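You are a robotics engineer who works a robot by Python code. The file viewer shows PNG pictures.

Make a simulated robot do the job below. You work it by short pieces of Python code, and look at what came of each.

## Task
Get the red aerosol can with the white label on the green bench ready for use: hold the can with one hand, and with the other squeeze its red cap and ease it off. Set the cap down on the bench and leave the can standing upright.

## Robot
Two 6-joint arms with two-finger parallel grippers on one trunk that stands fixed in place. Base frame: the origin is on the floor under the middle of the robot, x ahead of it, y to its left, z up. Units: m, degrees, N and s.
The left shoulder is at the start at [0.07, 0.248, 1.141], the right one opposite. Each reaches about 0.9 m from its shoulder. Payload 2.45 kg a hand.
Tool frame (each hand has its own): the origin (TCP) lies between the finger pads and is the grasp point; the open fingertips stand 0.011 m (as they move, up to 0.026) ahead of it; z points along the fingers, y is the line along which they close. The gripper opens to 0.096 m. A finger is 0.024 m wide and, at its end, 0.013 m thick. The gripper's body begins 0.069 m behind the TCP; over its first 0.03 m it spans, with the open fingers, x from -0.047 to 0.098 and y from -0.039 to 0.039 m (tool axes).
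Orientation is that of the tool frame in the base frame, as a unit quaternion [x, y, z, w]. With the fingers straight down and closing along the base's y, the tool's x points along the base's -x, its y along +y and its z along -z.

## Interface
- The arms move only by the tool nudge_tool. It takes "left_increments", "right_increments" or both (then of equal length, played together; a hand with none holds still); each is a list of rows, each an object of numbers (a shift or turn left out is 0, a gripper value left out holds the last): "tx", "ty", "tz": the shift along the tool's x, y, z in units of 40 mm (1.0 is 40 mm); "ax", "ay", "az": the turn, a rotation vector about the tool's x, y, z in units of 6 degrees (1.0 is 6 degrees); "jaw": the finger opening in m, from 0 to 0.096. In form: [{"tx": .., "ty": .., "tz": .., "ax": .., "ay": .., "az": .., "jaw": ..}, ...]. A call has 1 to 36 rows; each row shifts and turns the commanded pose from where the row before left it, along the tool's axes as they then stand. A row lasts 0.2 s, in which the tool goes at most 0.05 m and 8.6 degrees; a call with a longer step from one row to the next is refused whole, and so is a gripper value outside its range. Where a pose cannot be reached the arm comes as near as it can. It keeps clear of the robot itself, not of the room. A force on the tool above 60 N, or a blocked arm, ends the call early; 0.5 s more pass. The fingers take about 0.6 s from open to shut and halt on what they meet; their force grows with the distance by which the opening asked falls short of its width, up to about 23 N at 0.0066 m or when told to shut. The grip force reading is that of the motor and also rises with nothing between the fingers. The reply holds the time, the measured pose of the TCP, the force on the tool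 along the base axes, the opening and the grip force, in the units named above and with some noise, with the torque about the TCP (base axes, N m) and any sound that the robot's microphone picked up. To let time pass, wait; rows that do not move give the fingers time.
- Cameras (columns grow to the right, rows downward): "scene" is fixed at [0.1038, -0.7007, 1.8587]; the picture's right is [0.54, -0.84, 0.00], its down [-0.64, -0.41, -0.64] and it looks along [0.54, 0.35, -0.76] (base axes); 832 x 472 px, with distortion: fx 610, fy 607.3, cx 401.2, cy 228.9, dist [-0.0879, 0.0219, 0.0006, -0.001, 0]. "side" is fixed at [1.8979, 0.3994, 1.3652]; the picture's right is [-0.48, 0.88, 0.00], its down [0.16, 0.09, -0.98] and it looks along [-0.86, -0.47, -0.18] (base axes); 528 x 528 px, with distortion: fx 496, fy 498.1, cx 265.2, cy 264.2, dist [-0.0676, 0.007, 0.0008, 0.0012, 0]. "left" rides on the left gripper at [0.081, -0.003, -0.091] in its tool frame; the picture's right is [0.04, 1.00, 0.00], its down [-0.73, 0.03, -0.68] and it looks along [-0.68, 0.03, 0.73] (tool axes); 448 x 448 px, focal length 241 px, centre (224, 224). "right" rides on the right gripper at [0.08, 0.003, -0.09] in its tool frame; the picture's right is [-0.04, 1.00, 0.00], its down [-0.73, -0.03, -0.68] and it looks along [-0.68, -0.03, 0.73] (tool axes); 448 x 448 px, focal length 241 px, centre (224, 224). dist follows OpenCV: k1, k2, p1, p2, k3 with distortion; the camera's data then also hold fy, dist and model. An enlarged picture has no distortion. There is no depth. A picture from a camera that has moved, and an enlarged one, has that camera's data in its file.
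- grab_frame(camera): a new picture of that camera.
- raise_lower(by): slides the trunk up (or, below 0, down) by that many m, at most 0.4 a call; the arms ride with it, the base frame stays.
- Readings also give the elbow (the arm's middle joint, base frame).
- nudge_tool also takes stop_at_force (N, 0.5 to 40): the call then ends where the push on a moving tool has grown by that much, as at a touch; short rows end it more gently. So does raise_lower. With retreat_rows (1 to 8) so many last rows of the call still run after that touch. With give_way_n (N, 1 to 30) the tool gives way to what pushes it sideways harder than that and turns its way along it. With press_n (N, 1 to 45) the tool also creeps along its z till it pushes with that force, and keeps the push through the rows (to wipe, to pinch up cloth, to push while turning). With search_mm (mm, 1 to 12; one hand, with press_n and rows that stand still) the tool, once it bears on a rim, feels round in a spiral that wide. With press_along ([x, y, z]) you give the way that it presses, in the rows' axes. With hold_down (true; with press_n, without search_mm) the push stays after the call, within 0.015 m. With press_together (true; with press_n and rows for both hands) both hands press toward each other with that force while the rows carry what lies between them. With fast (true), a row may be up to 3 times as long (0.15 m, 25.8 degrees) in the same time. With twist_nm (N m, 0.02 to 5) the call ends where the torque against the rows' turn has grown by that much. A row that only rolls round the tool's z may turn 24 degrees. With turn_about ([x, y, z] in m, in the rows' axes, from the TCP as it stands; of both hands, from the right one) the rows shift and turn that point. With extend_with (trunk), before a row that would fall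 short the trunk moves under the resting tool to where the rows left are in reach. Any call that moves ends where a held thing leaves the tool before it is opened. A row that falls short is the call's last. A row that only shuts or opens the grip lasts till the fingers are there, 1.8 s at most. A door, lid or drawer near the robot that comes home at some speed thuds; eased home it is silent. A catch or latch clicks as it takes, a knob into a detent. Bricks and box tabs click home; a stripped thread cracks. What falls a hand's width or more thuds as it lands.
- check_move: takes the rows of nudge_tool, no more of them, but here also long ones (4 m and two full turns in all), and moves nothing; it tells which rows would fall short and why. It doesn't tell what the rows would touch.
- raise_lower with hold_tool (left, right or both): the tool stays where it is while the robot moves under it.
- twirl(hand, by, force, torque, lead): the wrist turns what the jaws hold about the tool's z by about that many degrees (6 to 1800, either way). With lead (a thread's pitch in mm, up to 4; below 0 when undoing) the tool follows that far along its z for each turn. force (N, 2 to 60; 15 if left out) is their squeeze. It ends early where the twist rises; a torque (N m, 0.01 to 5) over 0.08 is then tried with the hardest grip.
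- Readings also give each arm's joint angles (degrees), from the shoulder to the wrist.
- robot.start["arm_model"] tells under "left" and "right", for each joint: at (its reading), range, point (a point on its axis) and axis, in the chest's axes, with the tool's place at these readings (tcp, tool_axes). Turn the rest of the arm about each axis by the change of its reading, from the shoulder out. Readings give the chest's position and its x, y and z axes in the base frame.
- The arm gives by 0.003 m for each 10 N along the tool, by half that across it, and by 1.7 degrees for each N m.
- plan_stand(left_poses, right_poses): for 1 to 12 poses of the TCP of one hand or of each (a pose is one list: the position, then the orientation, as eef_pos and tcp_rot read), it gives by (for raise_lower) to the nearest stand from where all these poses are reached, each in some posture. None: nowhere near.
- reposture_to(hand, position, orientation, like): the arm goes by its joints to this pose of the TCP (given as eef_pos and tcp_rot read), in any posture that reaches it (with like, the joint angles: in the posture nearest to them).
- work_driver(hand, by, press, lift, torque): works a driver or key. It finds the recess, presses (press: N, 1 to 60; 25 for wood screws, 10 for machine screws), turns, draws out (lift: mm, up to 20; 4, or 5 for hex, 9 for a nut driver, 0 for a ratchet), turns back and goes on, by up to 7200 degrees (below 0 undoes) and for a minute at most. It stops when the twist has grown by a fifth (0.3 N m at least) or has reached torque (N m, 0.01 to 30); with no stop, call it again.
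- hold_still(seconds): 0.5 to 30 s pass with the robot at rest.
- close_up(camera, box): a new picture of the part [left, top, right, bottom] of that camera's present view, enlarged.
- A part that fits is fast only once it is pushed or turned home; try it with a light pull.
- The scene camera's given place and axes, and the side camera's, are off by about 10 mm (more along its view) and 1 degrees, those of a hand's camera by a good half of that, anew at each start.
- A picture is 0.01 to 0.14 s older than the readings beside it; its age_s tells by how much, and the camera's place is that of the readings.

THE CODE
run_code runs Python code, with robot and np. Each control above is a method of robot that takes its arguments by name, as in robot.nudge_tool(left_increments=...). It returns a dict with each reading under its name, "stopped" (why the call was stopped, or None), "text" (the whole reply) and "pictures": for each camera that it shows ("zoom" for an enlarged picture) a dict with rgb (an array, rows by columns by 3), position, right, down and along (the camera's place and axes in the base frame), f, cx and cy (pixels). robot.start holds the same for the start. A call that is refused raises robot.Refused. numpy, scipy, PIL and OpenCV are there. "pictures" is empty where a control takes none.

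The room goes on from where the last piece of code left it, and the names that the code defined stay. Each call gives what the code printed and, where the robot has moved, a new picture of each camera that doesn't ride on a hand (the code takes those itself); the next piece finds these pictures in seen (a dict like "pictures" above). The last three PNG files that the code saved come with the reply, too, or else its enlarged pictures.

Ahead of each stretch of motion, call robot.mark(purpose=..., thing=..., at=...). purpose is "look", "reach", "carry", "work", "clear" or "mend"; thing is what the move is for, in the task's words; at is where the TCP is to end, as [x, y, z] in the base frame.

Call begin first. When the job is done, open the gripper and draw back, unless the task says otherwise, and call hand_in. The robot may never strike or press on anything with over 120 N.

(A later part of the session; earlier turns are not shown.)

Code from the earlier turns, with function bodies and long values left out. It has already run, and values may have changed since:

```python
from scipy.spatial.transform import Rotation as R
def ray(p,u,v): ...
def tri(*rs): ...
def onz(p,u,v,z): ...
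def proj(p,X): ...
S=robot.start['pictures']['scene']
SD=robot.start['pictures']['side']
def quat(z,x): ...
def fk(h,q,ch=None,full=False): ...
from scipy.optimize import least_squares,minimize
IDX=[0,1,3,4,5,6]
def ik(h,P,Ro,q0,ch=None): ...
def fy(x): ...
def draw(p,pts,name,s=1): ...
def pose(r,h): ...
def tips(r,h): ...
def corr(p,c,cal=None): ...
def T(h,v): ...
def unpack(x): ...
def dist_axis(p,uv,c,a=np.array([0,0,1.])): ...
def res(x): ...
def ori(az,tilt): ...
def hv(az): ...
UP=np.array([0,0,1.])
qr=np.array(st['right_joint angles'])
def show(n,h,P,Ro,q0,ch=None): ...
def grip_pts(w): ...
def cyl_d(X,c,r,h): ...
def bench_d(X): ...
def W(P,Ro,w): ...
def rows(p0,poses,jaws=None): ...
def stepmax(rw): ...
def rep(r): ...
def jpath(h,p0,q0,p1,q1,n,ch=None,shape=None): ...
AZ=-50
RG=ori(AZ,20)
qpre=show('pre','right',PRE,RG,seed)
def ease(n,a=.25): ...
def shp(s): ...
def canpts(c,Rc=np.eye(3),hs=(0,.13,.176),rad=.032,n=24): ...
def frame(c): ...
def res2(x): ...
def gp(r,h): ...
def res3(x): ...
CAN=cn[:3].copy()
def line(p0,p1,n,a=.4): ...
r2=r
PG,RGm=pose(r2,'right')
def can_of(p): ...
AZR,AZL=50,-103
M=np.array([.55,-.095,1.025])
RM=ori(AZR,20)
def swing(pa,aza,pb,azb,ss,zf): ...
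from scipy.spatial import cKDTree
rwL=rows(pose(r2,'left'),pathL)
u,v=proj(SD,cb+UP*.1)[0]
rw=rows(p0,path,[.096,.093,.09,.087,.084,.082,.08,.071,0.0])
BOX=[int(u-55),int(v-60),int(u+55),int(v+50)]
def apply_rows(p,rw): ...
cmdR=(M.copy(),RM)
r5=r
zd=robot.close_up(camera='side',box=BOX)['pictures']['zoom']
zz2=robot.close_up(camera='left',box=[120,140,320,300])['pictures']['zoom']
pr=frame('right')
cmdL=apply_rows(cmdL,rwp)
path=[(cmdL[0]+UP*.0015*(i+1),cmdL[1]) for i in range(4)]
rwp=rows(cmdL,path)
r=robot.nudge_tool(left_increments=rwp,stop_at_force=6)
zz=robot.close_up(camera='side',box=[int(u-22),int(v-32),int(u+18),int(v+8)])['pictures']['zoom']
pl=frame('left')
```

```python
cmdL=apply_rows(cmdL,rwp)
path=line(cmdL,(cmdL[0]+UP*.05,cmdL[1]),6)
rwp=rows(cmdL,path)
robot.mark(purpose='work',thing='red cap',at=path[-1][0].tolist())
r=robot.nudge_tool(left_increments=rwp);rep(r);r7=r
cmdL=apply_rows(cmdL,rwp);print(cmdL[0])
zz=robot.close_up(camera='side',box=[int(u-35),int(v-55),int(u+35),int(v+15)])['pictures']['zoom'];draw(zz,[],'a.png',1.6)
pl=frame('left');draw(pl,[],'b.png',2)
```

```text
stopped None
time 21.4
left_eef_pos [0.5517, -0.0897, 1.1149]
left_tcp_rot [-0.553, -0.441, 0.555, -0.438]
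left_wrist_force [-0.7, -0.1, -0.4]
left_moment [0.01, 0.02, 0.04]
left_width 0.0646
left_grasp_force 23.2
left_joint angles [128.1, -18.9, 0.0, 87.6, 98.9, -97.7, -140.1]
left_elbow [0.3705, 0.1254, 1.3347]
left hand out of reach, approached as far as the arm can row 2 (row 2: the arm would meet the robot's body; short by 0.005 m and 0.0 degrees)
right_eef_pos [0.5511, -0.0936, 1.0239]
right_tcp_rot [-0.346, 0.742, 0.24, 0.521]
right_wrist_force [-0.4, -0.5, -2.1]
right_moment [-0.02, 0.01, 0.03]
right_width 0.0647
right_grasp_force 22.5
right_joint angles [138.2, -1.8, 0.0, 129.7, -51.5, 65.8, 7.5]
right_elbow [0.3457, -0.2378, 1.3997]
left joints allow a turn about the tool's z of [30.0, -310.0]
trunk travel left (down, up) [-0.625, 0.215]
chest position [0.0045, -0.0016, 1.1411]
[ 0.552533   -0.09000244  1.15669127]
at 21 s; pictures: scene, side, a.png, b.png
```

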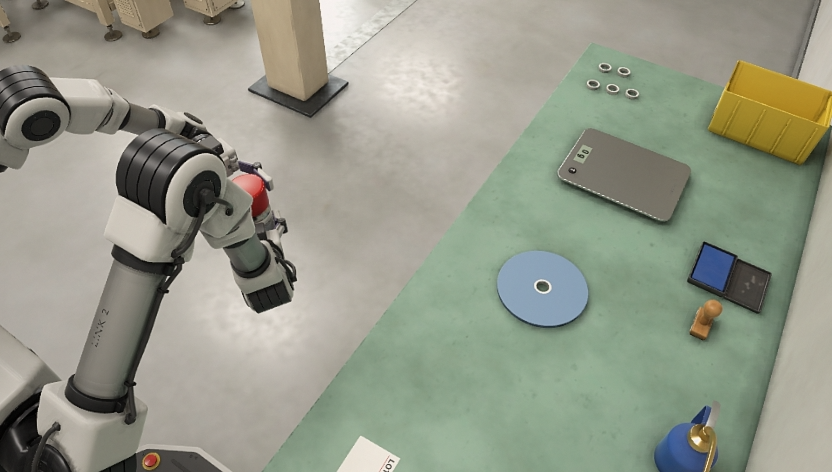

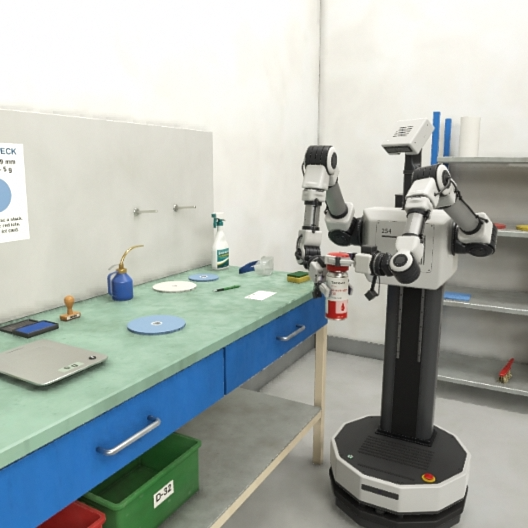

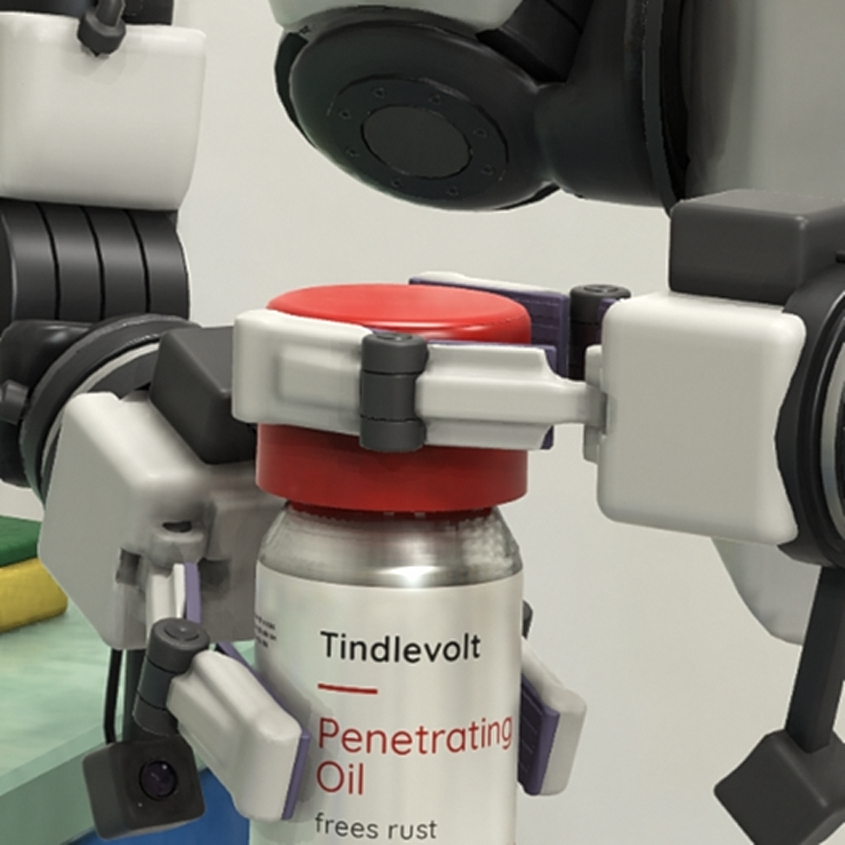

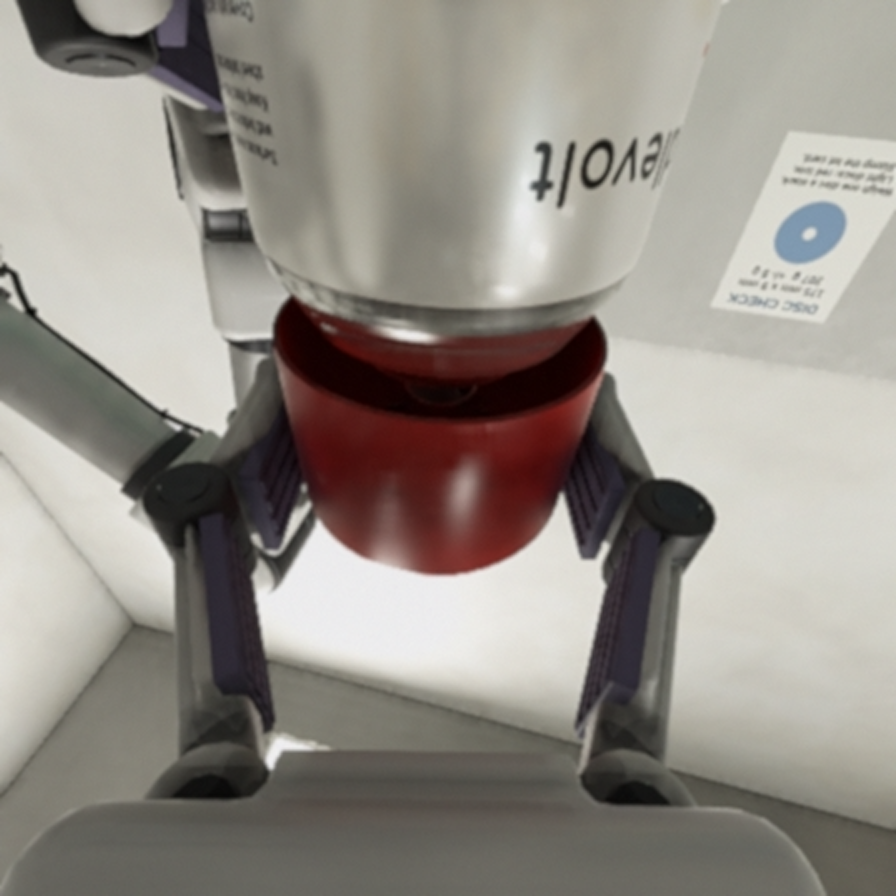

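```python
pL=pose(r7,'left');pR=pose(r7,'right');qL=np.array(r7['left_joint angles']);qR=np.array(r7['right_joint angles'])
def chk(**k): return robot.check_move(**k)['text'].replace('\n',' | ')[:330]
for d in ([0,0,.04],[0,.01,.04],[0,.02,.04],[0,.03,.04],[.03,0,.04],[.05,0,.04],[.05,-.02,.0],[.08,-.04,.0],[0,-.02,-.05],[.05,-.04,-.05]):
    p=(pL[0]+np.array(d),pL[1]);q,e=ik('left',*p,qL)
    print(d,q.round(1),chk(left_increments=rows(pL,line(pL,p,4))))
```

```text
[0, 0, 0.04] [ 131.4  -18.5    0.    85.9   99.1  -98.  -135. ] left hand would fall short: row 1, 2, 3, 4 (row 1: the arm would meet the robot's body; short by 0.006 m and 0.0 degrees; the last pose is in reach with the trunk moved by 0.05 m; with extend_with the robot looks for a place from which the rows are in reach)
[0, 0.01, 0.04] [ 131.5  -17.3    0.    86.6   97.8  -98.2 -135.6] every row is in reach
[0, 0.02, 0.04] [ 131.5  -16.     0.    87.2   96.5  -98.3 -136.1] every row is in reach
[0, 0.03, 0.04] [ 131.6  -14.7    0.    87.7   95.1  -98.5 -136.6] every row is in reach
[0.03, 0, 0.04] [ 127.4  -16.7    0.    77.5   97.8  -96.4 -130.6] every row is in reach
[0.05, 0, 0.04] [ 124.4  -15.7    0.    71.4   96.8  -95.5 -127.3] every row is in reach
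[0.05, -0.02, 0.0] [ 120.   -17.7    0.    69.6   98.1  -93.9 -130.1] every row is in reach
[0.08, -0.04, 0.0] [ 114.3  -17.9    0.    56.7   97.8  -91.2 -122.9] every row is in reach
[0, -0.02, -0.05] [ 120.8  -20.6    0.    83.   100.   -95.5 -142.7] left hand would fall short: row 1, 2, 3, 4 (row 1: the arm would meet the robot's body; short by 0.007 m and 0.0 degrees; the last pose is in reach with the trunk moved by 0.05 m; with extend_with the robot looks for a place from which the rows are in reach)
[0.05, -0.04, -0.05] [ 113.8  -19.4    0.    66.2   98.8  -91.9 -132.9] every row is in reach
at 21 s; pictures: scene, side
```

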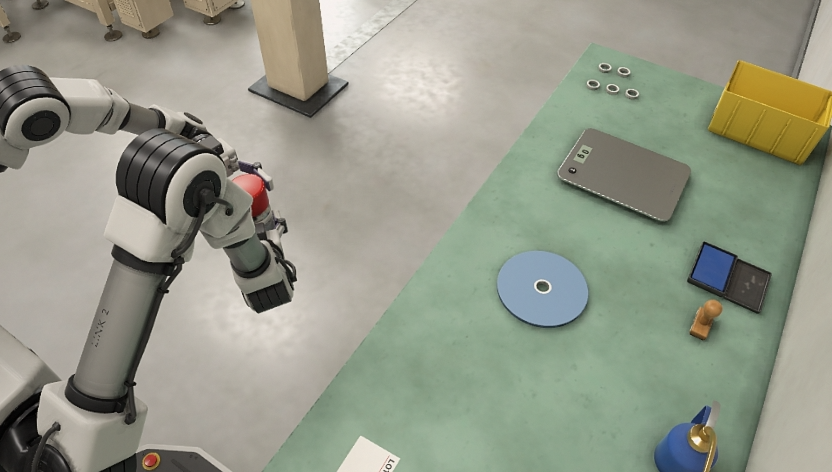

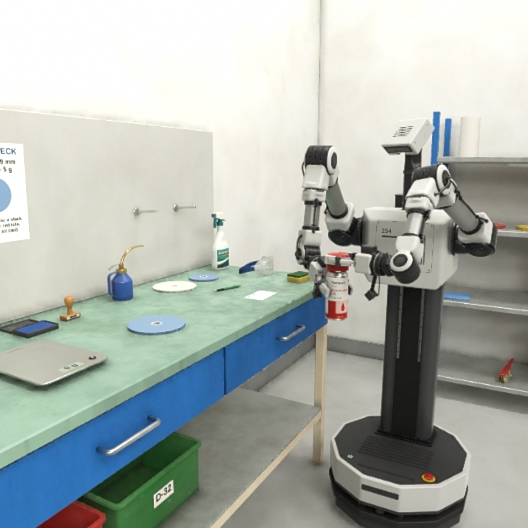

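```python
L1=(pL[0]+np.array([.03,0,.03]),pL[1]);R1=(pR[0]+np.array([.03,0,-.012]),pR[1])
print(chk(left_increments=rows(pL,line(pL,L1,7)),right_increments=rows(pR,line(pR,R1,7))))
def pad(path,n): return path+[path[-1]]*(n-len(path))
for H in ([.582,-.09,1.145],[.61,-.105,1.145],[.63,-.115,1.145],[.64,-.125,1.145]):
    H=np.array(H);LH=(H,pL[1]);ax=H+hv(AZL)*.003
    RH=(ax+UP*.004,ori(AZL+90,90));RHp=(RH[0]+UP*.055,RH[1])
    qa,_=ik('left',*LH,qL);qb,_=ik('right',*RH,qr);qc,_=ik('right',*RHp,qr)
    pr_=[R1,(np.array([.61,-.25,1.02]),ori(0,20)),(np.array([.61,-.25,1.03]),ori(0,50)),(np.array([.61,-.25,1.1]),ori(0,70)),(np.array([.61,-.25,1.2]),ori(0,90)),RHp,(RH[0]+UP*.03,RH[1]),(RH[0]+UP*.015,RH[1]),RH,RH]
    pl_=pad([L1,LH],len(pr_))
    print(H,qa.round(0),qb.round(0),qc.round(0))
    print('   ',chk(left_increments=rows(pL,pl_),right_increments=rows(pR,pr_,[None,.078]+[None]*7+[.065])))
```

```text
every row is in reach
[ 0.582 -0.09   1.145] [ 126.  -17.    0.   77.   98.  -96. -132.] [149. -19.   0.  77.  17. -71.  17.] [151. -18.   0.  70.  16. -80.  19.]
    right hand would fall short: row 6, 7, 8, 9, 10 (row 6: the arm would meet the robot's body; short by 0.012 m and 1.0 degrees; the last pose is in reach with the trunk moved by -0.1 m; with extend_with the robot looks for a place from which the rows are in reach)
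[ 0.61  -0.105  1.145] [ 122.  -17.    0.   67.   98.  -94. -126.] [144. -16.   0.  71.  14. -73.  19.] [146. -15.   0.  63.  12. -82.  20.]
    right hand would fall short: row 8, 9, 10 (row 8: the arm would meet the robot's body; short by 0.005 m and 0.0 degrees; the last pose is in reach with the trunk moved by -0.05 m; with extend_with the robot looks for a place from which the rows are in reach)
[ 0.63  -0.115  1.145] [ 118.  -17.    0.   59.   97.  -93. -122.] [141. -14.   0.  65.  11. -75.  19.] [142. -13.   0.  57.  10. -85.  20.]
    every row is in reach
[ 0.64  -0.125  1.145] [ 116.  -17.    0.   54.   98.  -92. -119.] [139. -13.   0.  62.  10. -77.  19.] [140. -12.   0.  53.   9. -86.  20.]
    every row is in reach
at 21 s; pictures: scene, side
```

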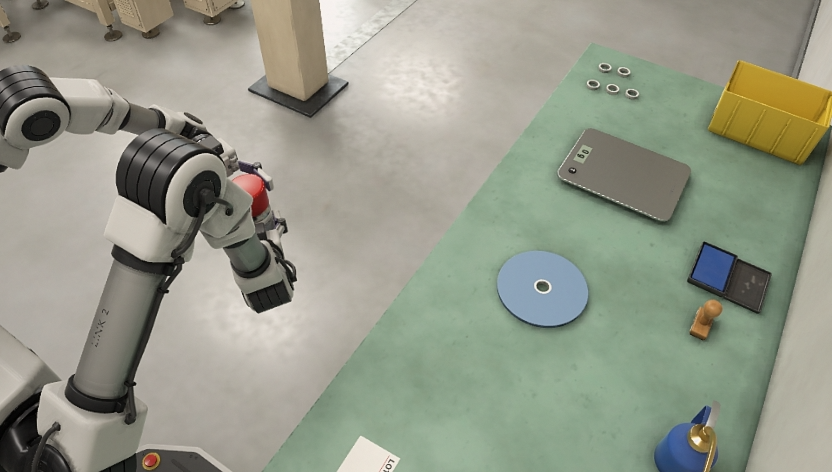

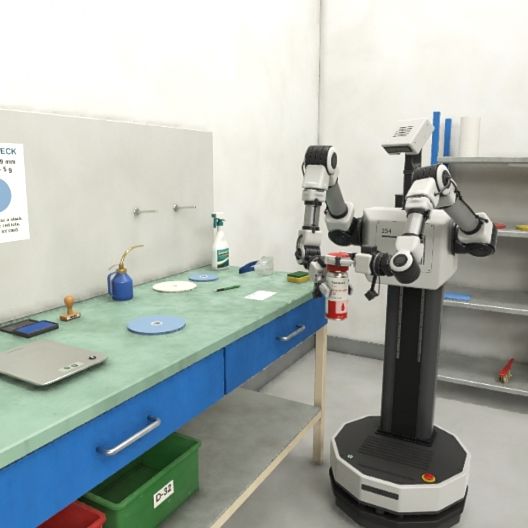

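```python
rl=rows(pL,line(pL,L1,7));rr=rows(pR,line(pR,R1,7))
robot.mark(purpose='work',thing='red cap',at=L1[0].tolist())
r=robot.nudge_tool(left_increments=rl,right_increments=rr);rep(r);r8=r
cmdR=apply_rows(cmdR,rr);print(cmdR[0])
cb,cR=can_of(pose(r,'right'))
u,v=proj(SD,cb+UP*.17)[0]
zz=robot.close_up(camera='side',box=[int(u-35),int(v-35),int(u+35),int(v+35)])['pictures']['zoom'];draw(zz,[],'a.png',1.6)
pl=frame('left');draw(pl,[],'b.png',2)
```

```text
stopped None
time 23.2
left_eef_pos [0.5805, -0.0885, 1.1445]
left_tcp_rot [-0.553, -0.441, 0.555, -0.438]
left_wrist_force [-0.1, 0.6, -0.2]
left_moment [-0.04, -0.02, -0.02]
left_width 0.0646
left_grasp_force 23.3
left_joint angles [127.7, -17.2, 0.0, 79.8, 98.0, -96.7, -132.8]
left_elbow [0.373, 0.1384, 1.3357]
right_eef_pos [0.5782, -0.0929, 1.0119]
right_tcp_rot [-0.346, 0.742, 0.24, 0.521]
right_wrist_force [0.3, -0.2, -2.0]
right_moment [0.0, 0.01, 0.03]
right_width 0.0647
right_grasp_force 22.9
right_joint angles [135.0, -1.7, 0.0, 123.9, -52.5, 64.1, 9.8]
right_elbow [0.3565, -0.2343, 1.3853]
left joints allow a turn about the tool's z of [40.0, -300.0]
right joints allow a turn about the tool's z of [160.0, -180.0]
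trunk travel left (down, up) [-0.625, 0.215]
chest position [0.0048, -0.0015, 1.1411]
[ 0.57995581 -0.09487946  1.01288832]
at 23 s; pictures: scene, side, a.png, b.png
```

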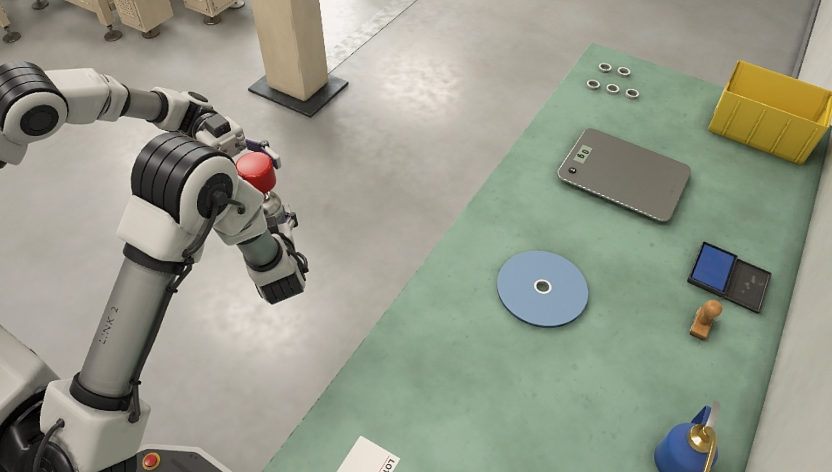

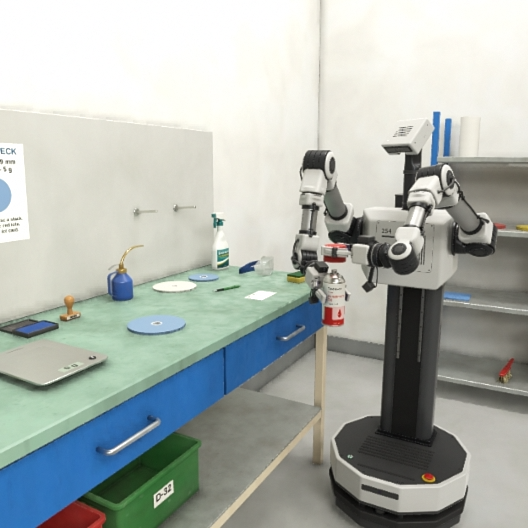

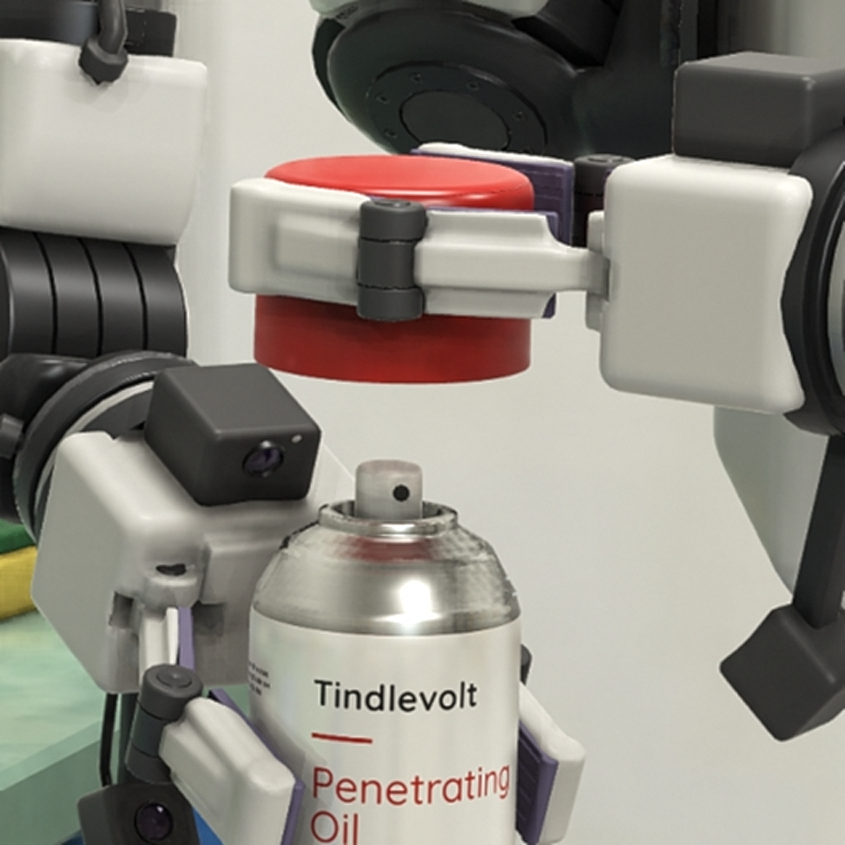

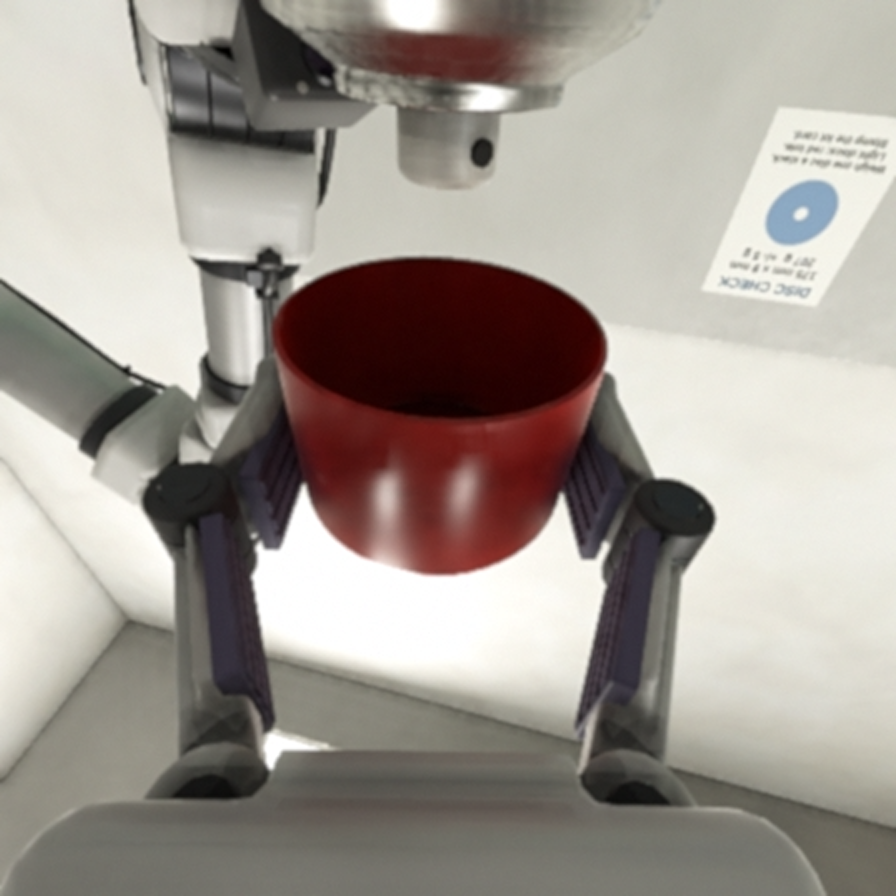

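```python
N=20
ss=np.r_[ease(N-2,.3),1,1];zf=np.r_[np.zeros(N-6),ease(6,.4)]
pathR=swing(cmdR[0],AZR,PG+UP*.006,AZ,ss,zf)
pathR[-1]=(pathR[-1][0],RGm)
H=np.array([.64,-.125,1.145])
pathL=[L1]*8+line(L1,(H,L1[1]),N-8)
rr=rows(cmdR,pathR);rl=rows(L1,pathL)
print(stepmax(rr),min(cKDTree(W(*a,.065)).query(W(*b,.065))[0].min() for a,b in zip(pathR,pathL)))
ck=chk(left_increments=rl,right_increments=rr);print(ck);assert 'every row is in reach' in ck
robot.mark(purpose='carry',thing='red aerosol can',at=PG.tolist())
r=robot.nudge_tool(left_increments=rl,right_increments=rr);print(r['right_eef_pos'],r['right_wrist_force'],r['stopped'])
assert r['stopped'] is None and np.linalg.norm(np.array(r['right_eef_pos'])-pathR[-1][0])<.005
cmdR=pathR[-1];cmdL=pathL[-1]
path=[(cmdR[0]-UP*z,cmdR[1]) for z in(.002,.004,.0055,.007,.008,.009)]
r=robot.nudge_tool(right_increments=rows(cmdR,path),stop_at_force=3);rep(r);r9=r
zd=robot.close_up(camera='side',box=[215,245,315,325])['pictures']['zoom'];draw(corr(zd,'side'),canpts(CAN,hs=(0,.1284)),'b.png',1.5)
pr=frame('right');draw(pr,[],'a.png',2)
```

```text
(np.float64(0.0257), np.float64(7.09)) 0.05056905344752442
every row is in reach
[0.5415, -0.3985, 0.9905] [0.1, -0.6, -2.8] None
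stopped stopped in row 5 (right hand): the force on the tool changed by as much as was asked; the commanded pose now lies on the row's line, as far along as the tool got
time 29.9
left_eef_pos [0.6383, -0.1257, 1.145]
left_tcp_rot [-0.553, -0.441, 0.555, -0.438]
left_wrist_force [-0.6, 0.6, -0.2]
left_moment [0.0, -0.01, -0.01]
left_width 0.0646
left_grasp_force 22.6
left_joint angles [117.5, -17.4, 0.0, 57.0, 98.0, -91.9, -120.2]
left_elbow [0.4039, 0.1356, 1.28]
right_eef_pos [0.5413, -0.3998, 0.9856]
right_tcp_rot [0.346, 0.744, -0.24, 0.519]
right_wrist_force [0.1, 0.5, -2.6]
right_moment [0.01, -0.01, 0.04]
right_width 0.0647
right_grasp_force 22.5
right_joint angles [132.3, 0.5, 0.0, 130.2, 50.1, 68.9, -1.6]
right_elbow [0.3695, -0.2514, 1.3725]
right joints allow a turn about the tool's z of [170.0, -170.0]
trunk travel left (down, up) [-0.625, 0.215]
chest position [0.0049, -0.0021, 1.1411]
stopped in row 5 (right hand) the force on the tool changed by as much as was asked; the commanded pose now lies on the row's line, as far along as the tool got
at 30 s; pictures: scene, side, b.png, a.png
```

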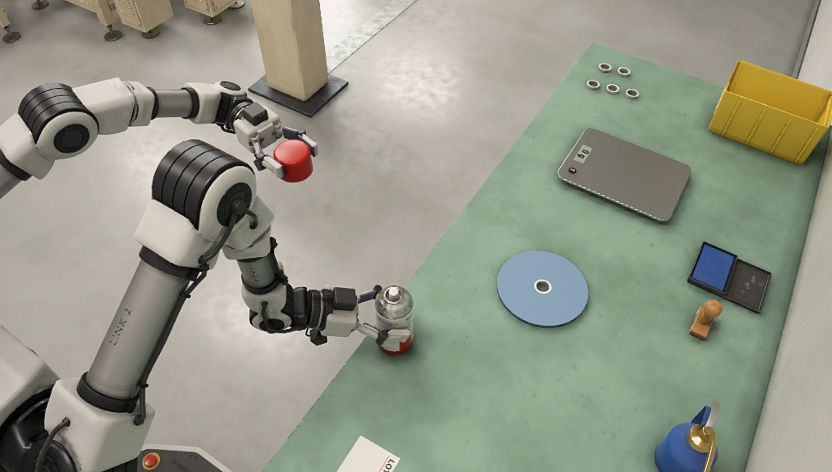

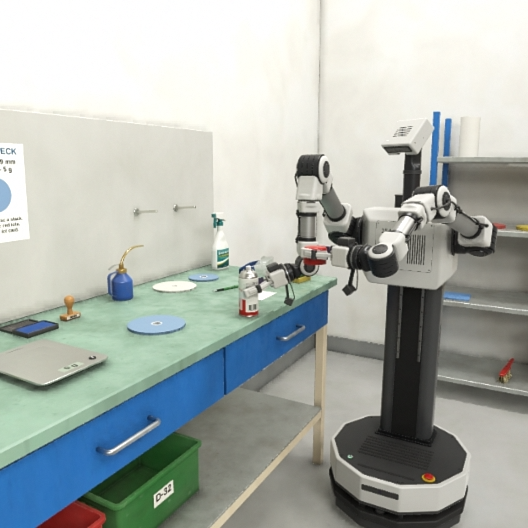

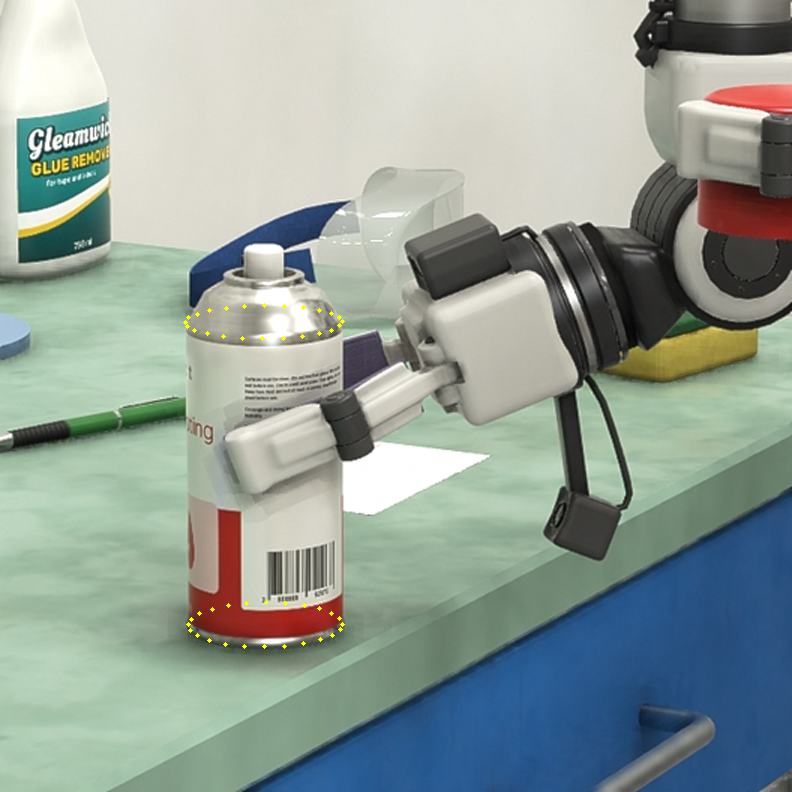

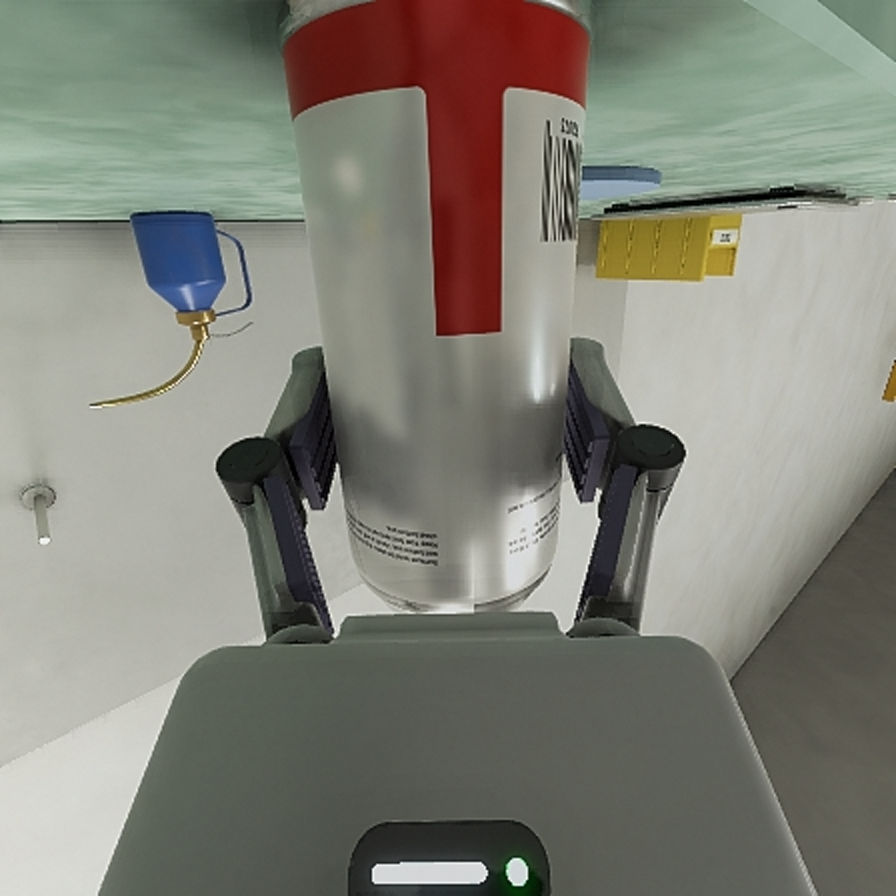

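```python
pLm=pose(r9,'left');plc=frame('left')
capc=H+hv(AZL)*.003
u,v=proj(corr(S,'scene'),capc)[0];zs2=robot.close_up(camera='scene',box=[int(u-60),int(v-40),int(u+60),int(v+30)])['pictures']['zoom']
u,v=proj(corr(SD,'side'),capc)[0];zd2=robot.close_up(camera='side',box=[int(u-30),int(v-30),int(u+40),int(v+30)])['pictures']['zoom']
# rim in the left camera: fit centre and tilt in the tool frame
rimuv=np.array([(273,338),(285,302),(330,271),(430,257),(520,274),(585,310),(607,350),(590,385),(530,413),(450,421),(360,407),(300,377)])/2
siluv=np.array([(285,410),(305,490),(595,420),(565,505)])/2
pc=corr(plc,'left');Pm,Rm_=pLm
def capres(x):
    Rc=R.from_rotvec([x[3],x[4],0]).as_matrix();n=Rc[:,2];c=x[:3];out=[]
    cp=proj(pc,canpts(c,Rc,hs=(0,),rad=.0328,n=720))
    for uv in rimuv: out.append(np.linalg.norm(cp-uv,axis=1).min())
    for uv in siluv: out.append((dist_axis(pc,uv,c,n)-.0326)/.0005)
    out+=[x[3]/.02,x[4]/.02]
    return np.array(out)
sc=least_squares(capres,np.r_[Pm+hv(AZL)*.003-UP*.032,0,0],x_scale=.003,diff_step=None);print(sc.x,np.degrees(sc.x[3:]),sc.fun.round(1));print('in tool',Rm_.T@(sc.x[:3]-Pm))
cp=canpts(sc.x[:3],R.from_rotvec([sc.x[3],sc.x[4],0]).as_matrix(),hs=(0,.046),rad=.0328)
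draw(pc,cp,'a.png',2);draw(corr(zs2,'scene'),cp+gp(r9,'left')[:4],'b.png');draw(corr(zd2,'side'),cp+gp(r9,'left')[:4],'c.png',1.5)
```

```text
[ 0.64034445 -0.12564778  1.11353008 -0.02298068 -0.00739355] [-1.31669616 -0.42361912] [ 0.5  0.4  1.3  1.1  0.6  1.9  1.6  0.3  0.2  0.1  0.   0.4  1.  -0.7
  2.5  1.7 -1.1 -0.4]
in tool [ 0.03145967  0.00213885 -0.00050267]
at 30 s; pictures: a.png, b.png, c.png
```

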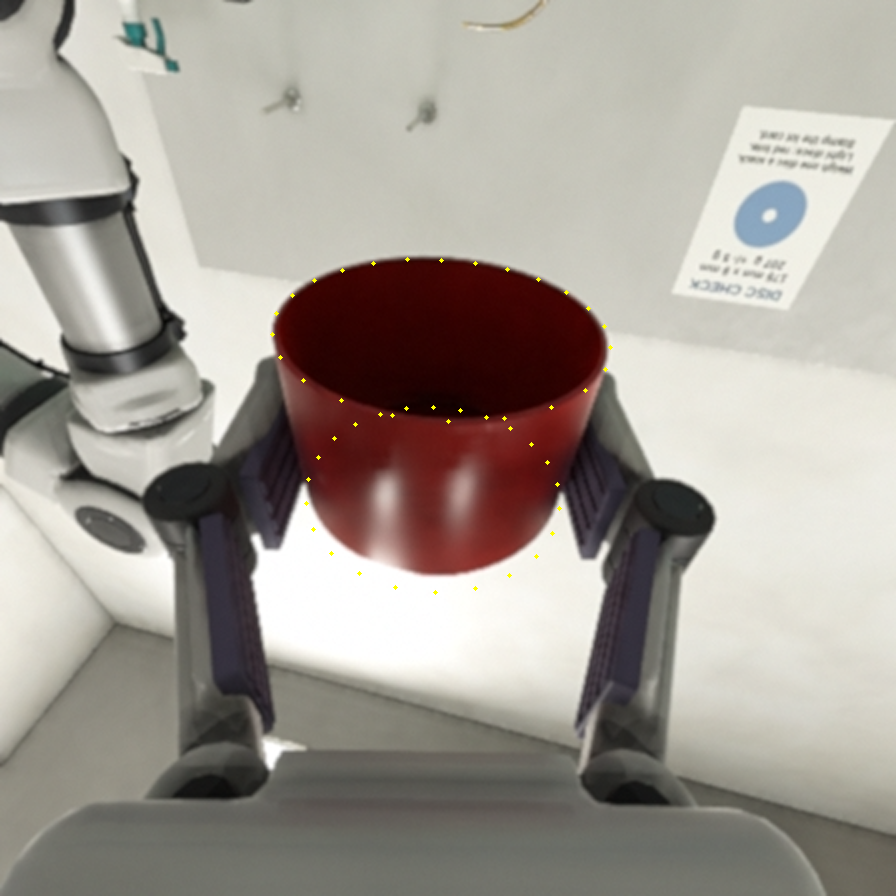

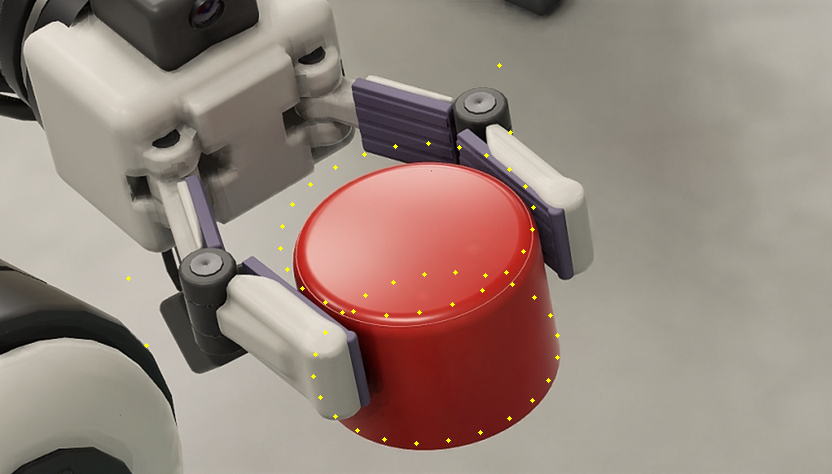

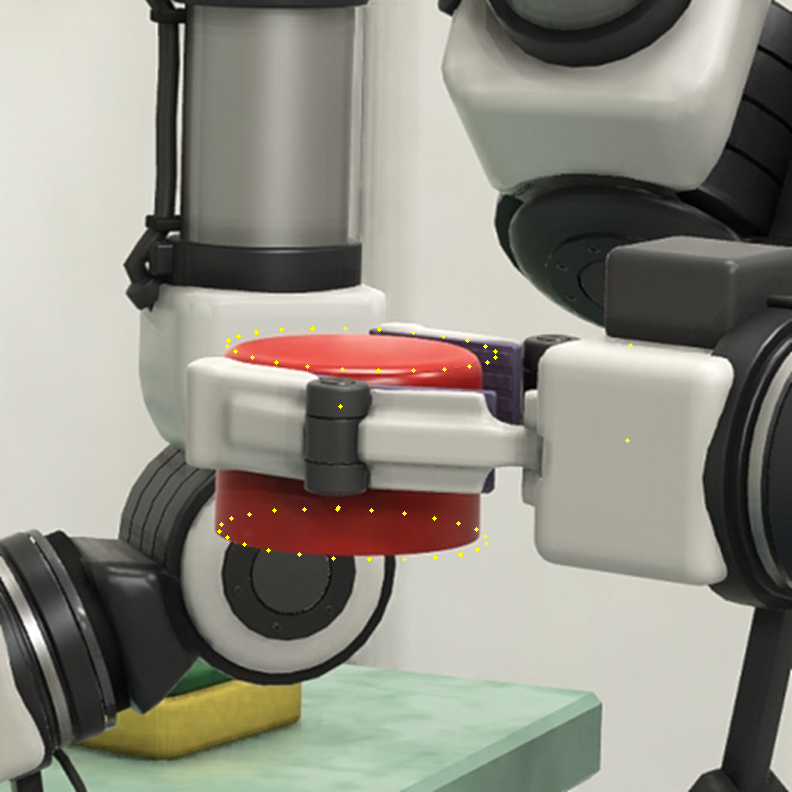

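```python
CAP=np.array([.640,-.1278,1.114])
cmdR=(PG+UP*.0005,RGm)
RH=(CAP+UP*.033,ori(AZL+90,90));RHp=(RH[0]+UP*.05,RH[1])
BACK=(cmdR[0]-hv(AZ)*.06+UP*.02,RG)
qb0=show('back','right',*BACK,qpre);qb1=show('above','right',*RHp,qr)
def sm(t): t=np.clip(t,0,1);return t*t*(3-2*t)
def wayq(s):
    q=qb0+(qb1-qb0)*s
    q[0]=qb0[0]+(qb1[0]-qb0[0])*s+16*np.sin(np.pi*s**.9)
    q[1]=qb0[1]+(qb1[1]-qb0[1])*s+11*np.sin(np.pi*s**1.5)**1.5
    q[3]=qb0[3]+(qb1[3]-qb0[3])*s**1.35
    w=min(1,s/.5);q[4]=qb0[4]+(qb1[4]-qb0[4])*(1-(1-w)**1.5)
    return q
N=24
def shp(s):
    d=qb1-qb0;d=np.where(abs(d)<1e-6,1,d);return (wayq(float(np.clip(s,0,1)))-qb0)/d
pathU,qs=jpath('right',BACK,qb0,RHp,qb1,N,shape=shp)
jw=[.096]*6+list(np.linspace(.096,.078,8))+[.078]*(N-14)
XL=W(H,L1[1],.065)
for (P,Ro),q,w in zip(pathU,qs,jw):
    X=W(P,Ro,w);print(P.round(3),q.round(0),'can',round(cyl_d(X,CAN,.033,.17),3),'bench',round(bench_d(X),3),'cap',round(cyl_d(X,CAP,.033,.046),3),'L',round(cKDTree(XL).query(X)[0].min(),3))
print(stepmax(rows(BACK,pathU)),cKDTree(XL).query(W(*RH,.078))[0].min())
pathB=[cmdR]*2+line(cmdR,BACK,5)
rB=rows(cmdR,pathB,[.075,.096]+[None]*5);rU=rows(BACK,pathU,jw)
print(chk(right_increments=rB+rU+rows(RHp,line(RHp,RH,4))))
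```

```text
back [ 0.504 -0.354  1.007] [137. -15.   0. 136.  57.  61.   7.] 0.0 elbow [ 0.34 -0.15  1.38]
above [ 0.64  -0.128  1.197] [140. -12.   0.  55.   9. -85.  20.] 0.0 elbow [ 0.33 -0.17  1.4 ]
[ 0.507 -0.351  1.008] [137. -15.   0. 136.  56.  60.   7.] can 0.031 bench 0.074 cap 0.173 L 0.17
[ 0.516 -0.343  1.01 ] [139. -15.   0. 136.  54.  57.   7.] can 0.021 bench 0.083 cap 0.161 L 0.162
[ 0.531 -0.328  1.013] [141. -14.   0. 135.  49.  53.   7.] can 0.01 bench 0.094 cap 0.142 L 0.15
[ 0.55  -0.309  1.018] [143. -14.   0. 133.  44.  47.   8.] can 0.005 bench 0.097 cap 0.117 L 0.133
[ 0.57  -0.288  1.027] [145. -13.   0. 130.  38.  40.   9.] can 0.019 bench 0.104 cap 0.089 L 0.108
[ 0.588 -0.267  1.04 ] [148. -13.   0. 127.  32.  33.   9.] can 0.043 bench 0.117 cap 0.061 L 0.082
[ 0.603 -0.25   1.054] [150. -11.   0. 124.  27.  25.  10.] can 0.058 bench 0.133 cap 0.036 L 0.06
[ 0.615 -0.237  1.069] [151. -10.   0. 120.  22.  18.  11.] can 0.073 bench 0.15 cap 0.017 L 0.045
[ 0.626 -0.229  1.084] [153.  -9.   0. 117.  17.  11.  11.] can 0.087 bench 0.167 cap 0.007 L 0.033
[ 0.634 -0.225  1.099] [154.  -7.   0. 113.  14.   3.  12.] can 0.096 bench 0.182 cap 0.002 L 0.027
[ 0.641 -0.225  1.113] [154.  -5.   0. 109.  11.  -4.  13.] can 0.105 bench 0.195 cap -0.0 L 0.022
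[ 0.647 -0.225  1.126] [154.  -4.   0. 104.   9. -12.  13.] can 0.114 bench 0.207 cap 0.001 L 0.02
[ 0.651 -0.225  1.137] [154.  -3.   0. 100.   9. -19.  14.] can 0.123 bench 0.217 cap 0.008 L 0.017
[ 0.655 -0.224  1.148] [153.  -2.   0.  95.   9. -27.  15.] can 0.133 bench 0.228 cap 0.013 L 0.017
[ 0.658 -0.22   1.157] [152.  -2.   0.  90.   9. -34.  15.] can 0.143 bench 0.238 cap 0.013 L 0.013
[ 0.659 -0.214  1.165] [151.  -2.   0.  85.   9. -41.  16.] can 0.152 bench 0.248 cap 0.01 L 0.008
[ 0.66  -0.204  1.172] [149.  -4.   0.  80.   9. -49.  17.] can 0.162 bench 0.259 cap 0.004 L 0.006
[ 0.658 -0.19   1.177] [148.  -5.   0.  75.   9. -56.  17.] can 0.174 bench 0.271 cap 0.003 L 0.009
[ 0.656 -0.173  1.182] [146.  -7.   0.  70.   9. -64.  18.] can 0.188 bench 0.285 cap 0.007 L 0.012
[ 0.652 -0.156  1.186] [144.  -9.   0.  65.   9. -71.  19.] can 0.202 bench 0.297 cap 0.01 L 0.016
[ 0.647 -0.142  1.19 ] [142. -11.   0.  61.   9. -76.  19.] can 0.214 bench 0.308 cap 0.012 L 0.019
[ 0.643 -0.133  1.193] [141. -12.   0.  57.   9. -81.  20.] can 0.222 bench 0.316 cap 0.016 L 0.021
[ 0.641 -0.129  1.196] [140. -12.   0.  55.   9. -84.  20.] can 0.227 bench 0.321 cap 0.019 L 0.02
[ 0.64  -0.128  1.197] [140. -12.   0.  55.   9. -85.  20.] can 0.228 bench 0.322 cap 0.02 L 0.019
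(np.float64(0.0304), np.float64(6.64)) 0.011067680219430649
every row is in reach
at 30 s; pictures: scene, side
```

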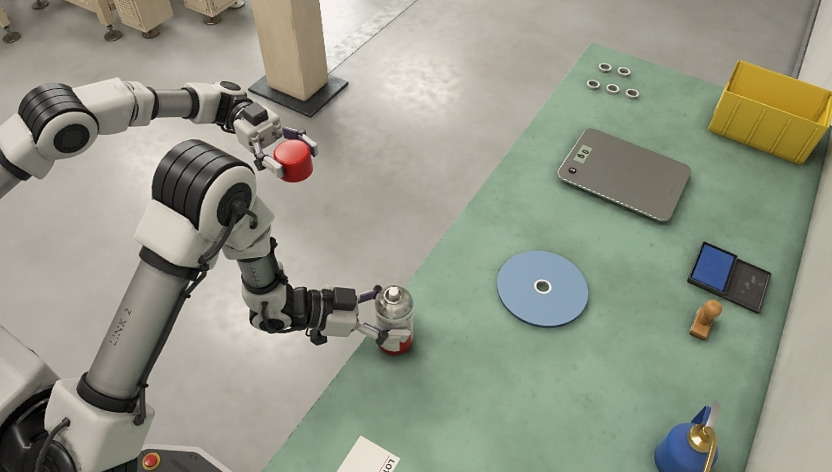

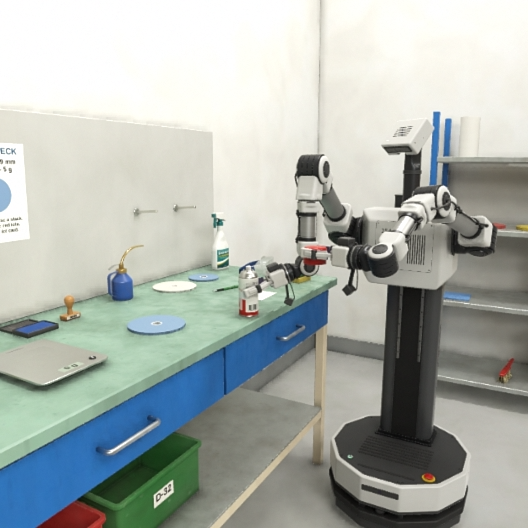

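```python
from math import comb
RHp=(RH[0]+UP*.062,RH[1]);qb1=show('above','right',*RHp,qr)
BACK=(cmdR[0]-hv(AZ)*.062+UP*.03,RG);qb0=show('back','right',*BACK,qpre)
TL=cKDTree(XL)
def bez(C,s): n=len(C)-1;return sum(comb(n,i)*s**i*(1-s)**(n-i)*C[i] for i in range(n+1))
def ctrl(x):
    C=[qb0]
    for k in range(3):
        q=np.zeros(7);q[IDX]=x[6*k:6*k+6];C.append(q)
    return C+[qb1]
SS=np.linspace(0,1,26)
def cost(x):
    C=ctrl(x);Q=np.array([bez(C,s) for s in SS]);out=[];Ps=[]
    for s_,q in zip(SS,Q):
        P,Ro=fk('right',q);Ps.append(P);X=W(P,Ro,.096 if s_<.3 else .08)
        out+=[max(0,.034-cyl_d(X,CAN,.033,.17))*600,max(0,.033-cyl_d(X,CAP,.033,.046))*600,max(0,.033-TL.query(X)[0].min())*600,
              max(0,q[3]-140),max(0,q[0]-162),max(0,-(15.5 if s_<.2 else 12.5)-q[1]),max(0,-95-q[5])]
    Ps=np.array(Ps)
    out+=list((np.diff(Ps,axis=0)*40).ravel())+list((np.diff(Ps,2,axis=0)*200).ravel())+list((np.diff(Q,axis=0)*.08).ravel())+list((np.diff(Q,2,axis=0)*.4).ravel())
    out+=list(np.diff(Q[:,4])*np.exp(-(Q[1:,5]/12)**2)*.5)
    return np.array(out)
x0=np.concatenate([(qb0+(qb1-qb0)*t+np.array([12,8,0,8,-10,0,0]))[IDX] for t in(.25,.5,.75)])
so=least_squares(cost,x0,x_scale=10,max_nfev=40)
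C=ctrl(so.x)
def shp(s):
    d=qb1-qb0;d=np.where(abs(d)<1e-6,1,d);return (bez(C,s)-qb0)/d
N=24
pathU,qs=jpath('right',BACK,qb0,RHp,qb1,N,shape=shp)
jw=[.096]*6+list(np.linspace(.096,.078,6))+[.078]*(N-12)
for (P,Ro),q,w in zip(pathU,qs,jw):
    X=W(P,Ro,w);print(P.round(3),q.round(0),'can',round(cyl_d(X,CAN,.033,.17),3),'bench',round(bench_d(X),3),'cap',round(cyl_d(X,CAP,.033,.046),3),'L',round(TL.query(X)[0].min(),3))
pathB=[cmdR]*2+line(cmdR,BACK,5)
rB=rows(cmdR,pathB,[.075,.096]+[None]*5);rU=rows(BACK,pathU,jw);print(stepmax(rU))
print(chk(right_increments=rB+rU+rows(RHp,line(RHp,RH,4))))
```

```text
above [ 0.64  -0.128  1.209] [140. -12.   0.  52.   9. -87.  20.] 0.0 elbow [ 0.33 -0.17  1.4 ]
back [ 0.502 -0.353  1.017] [139. -15.   0. 137.  58.  60.   6.] 0.0 elbow [ 0.33 -0.15  1.39]
[ 0.502 -0.351  1.019] [140. -15.   0. 137.  57.  58.   6.] can 0.035 bench 0.083 cap 0.17 L 0.169
[ 0.502 -0.344  1.022] [143. -14.   0. 138.  54.  53.   4.] can 0.034 bench 0.096 cap 0.164 L 0.169
[ 0.502 -0.331  1.025] [148. -12.   0. 139.  49.  44.   1.] can 0.033 bench 0.108 cap 0.154 L 0.163
[ 0.503 -0.312  1.027] [152. -10.   0. 138.  44.  33.  -4.] can 0.035 bench 0.111 cap 0.14 L 0.146
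[ 0.506 -0.288  1.03 ] [156.  -7.   0. 136.  40.  21. -13.] can 0.036 bench 0.116 cap 0.126 L 0.128
[ 0.512 -0.263  1.037] [158.  -4.   0. 132.  37.   9. -24.] can 0.045 bench 0.124 cap 0.114 L 0.111
[ 0.522 -0.241  1.048] [159.  -1.   0. 127.  34.  -3. -36.] can 0.06 bench 0.138 cap 0.107 L 0.099
[ 0.533 -0.223  1.062] [158.   2.   0. 121.  33. -15. -48.] can 0.072 bench 0.156 cap 0.095 L 0.087
[ 0.546 -0.211  1.078] [157.   4.   0. 115.  31. -26. -58.] can 0.089 bench 0.176 cap 0.08 L 0.073
[ 0.559 -0.203  1.096] [155.   6.   0. 108.  31. -36. -67.] can 0.097 bench 0.197 cap 0.071 L 0.065
[ 0.572 -0.199  1.114] [153.   7.   0. 101.  30. -45. -74.] can 0.088 bench 0.216 cap 0.054 L 0.052
[ 0.583 -0.198  1.13 ] [151.   8.   0.  94.  29. -54. -78.] can 0.09 bench 0.234 cap 0.041 L 0.041
[ 0.592 -0.198  1.145] [149.   8.   0.  88.  29. -61. -80.] can 0.1 bench 0.248 cap 0.036 L 0.038
[ 0.599 -0.197  1.159] [147.   7.   0.  82.  27. -68. -78.] can 0.113 bench 0.259 cap 0.034 L 0.034
[ 0.605 -0.196  1.17 ] [145.   6.   0.  76.  26. -74. -73.] can 0.129 bench 0.267 cap 0.033 L 0.032
[ 0.609 -0.192  1.18 ] [144.   5.   0.  71.  24. -79. -66.] can 0.147 bench 0.274 cap 0.032 L 0.032
[ 0.612 -0.186  1.188] [143.   2.   0.  67.  22. -83. -55.] can 0.169 bench 0.281 cap 0.032 L 0.034
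[ 0.615 -0.178  1.195] [142.  -0.   0.  63.  20. -86. -43.] can 0.193 bench 0.289 cap 0.032 L 0.035
[ 0.619 -0.167  1.201] [141.  -3.   0.  60.  17. -88. -28.] can 0.197 bench 0.298 cap 0.032 L 0.037
[ 0.623 -0.156  1.205] [141.  -6.   0.  57.  15. -88. -13.] can 0.205 bench 0.309 cap 0.032 L 0.038
[ 0.629 -0.145  1.207] [140.  -8.   0.  55.  12. -88.   1.] can 0.215 bench 0.319 cap 0.032 L 0.037
[ 0.634 -0.136  1.208] [140. -10.   0.  53.  11. -88.  11.] can 0.224 bench 0.326 cap 0.032 L 0.029
[ 0.638 -0.13   1.209] [140. -11.   0.  53.   9. -87.  18.] can 0.231 bench 0.331 cap 0.031 L 0.024
[ 0.64  -0.128  1.209] [140. -12.   0.  52.   9. -87.  20.] can 0.233 bench 0.332 cap 0.032 L 0.022
(np.float64(0.0267), np.float64(15.2))
every row is in reach
at 30 s; pictures: scene, side
```

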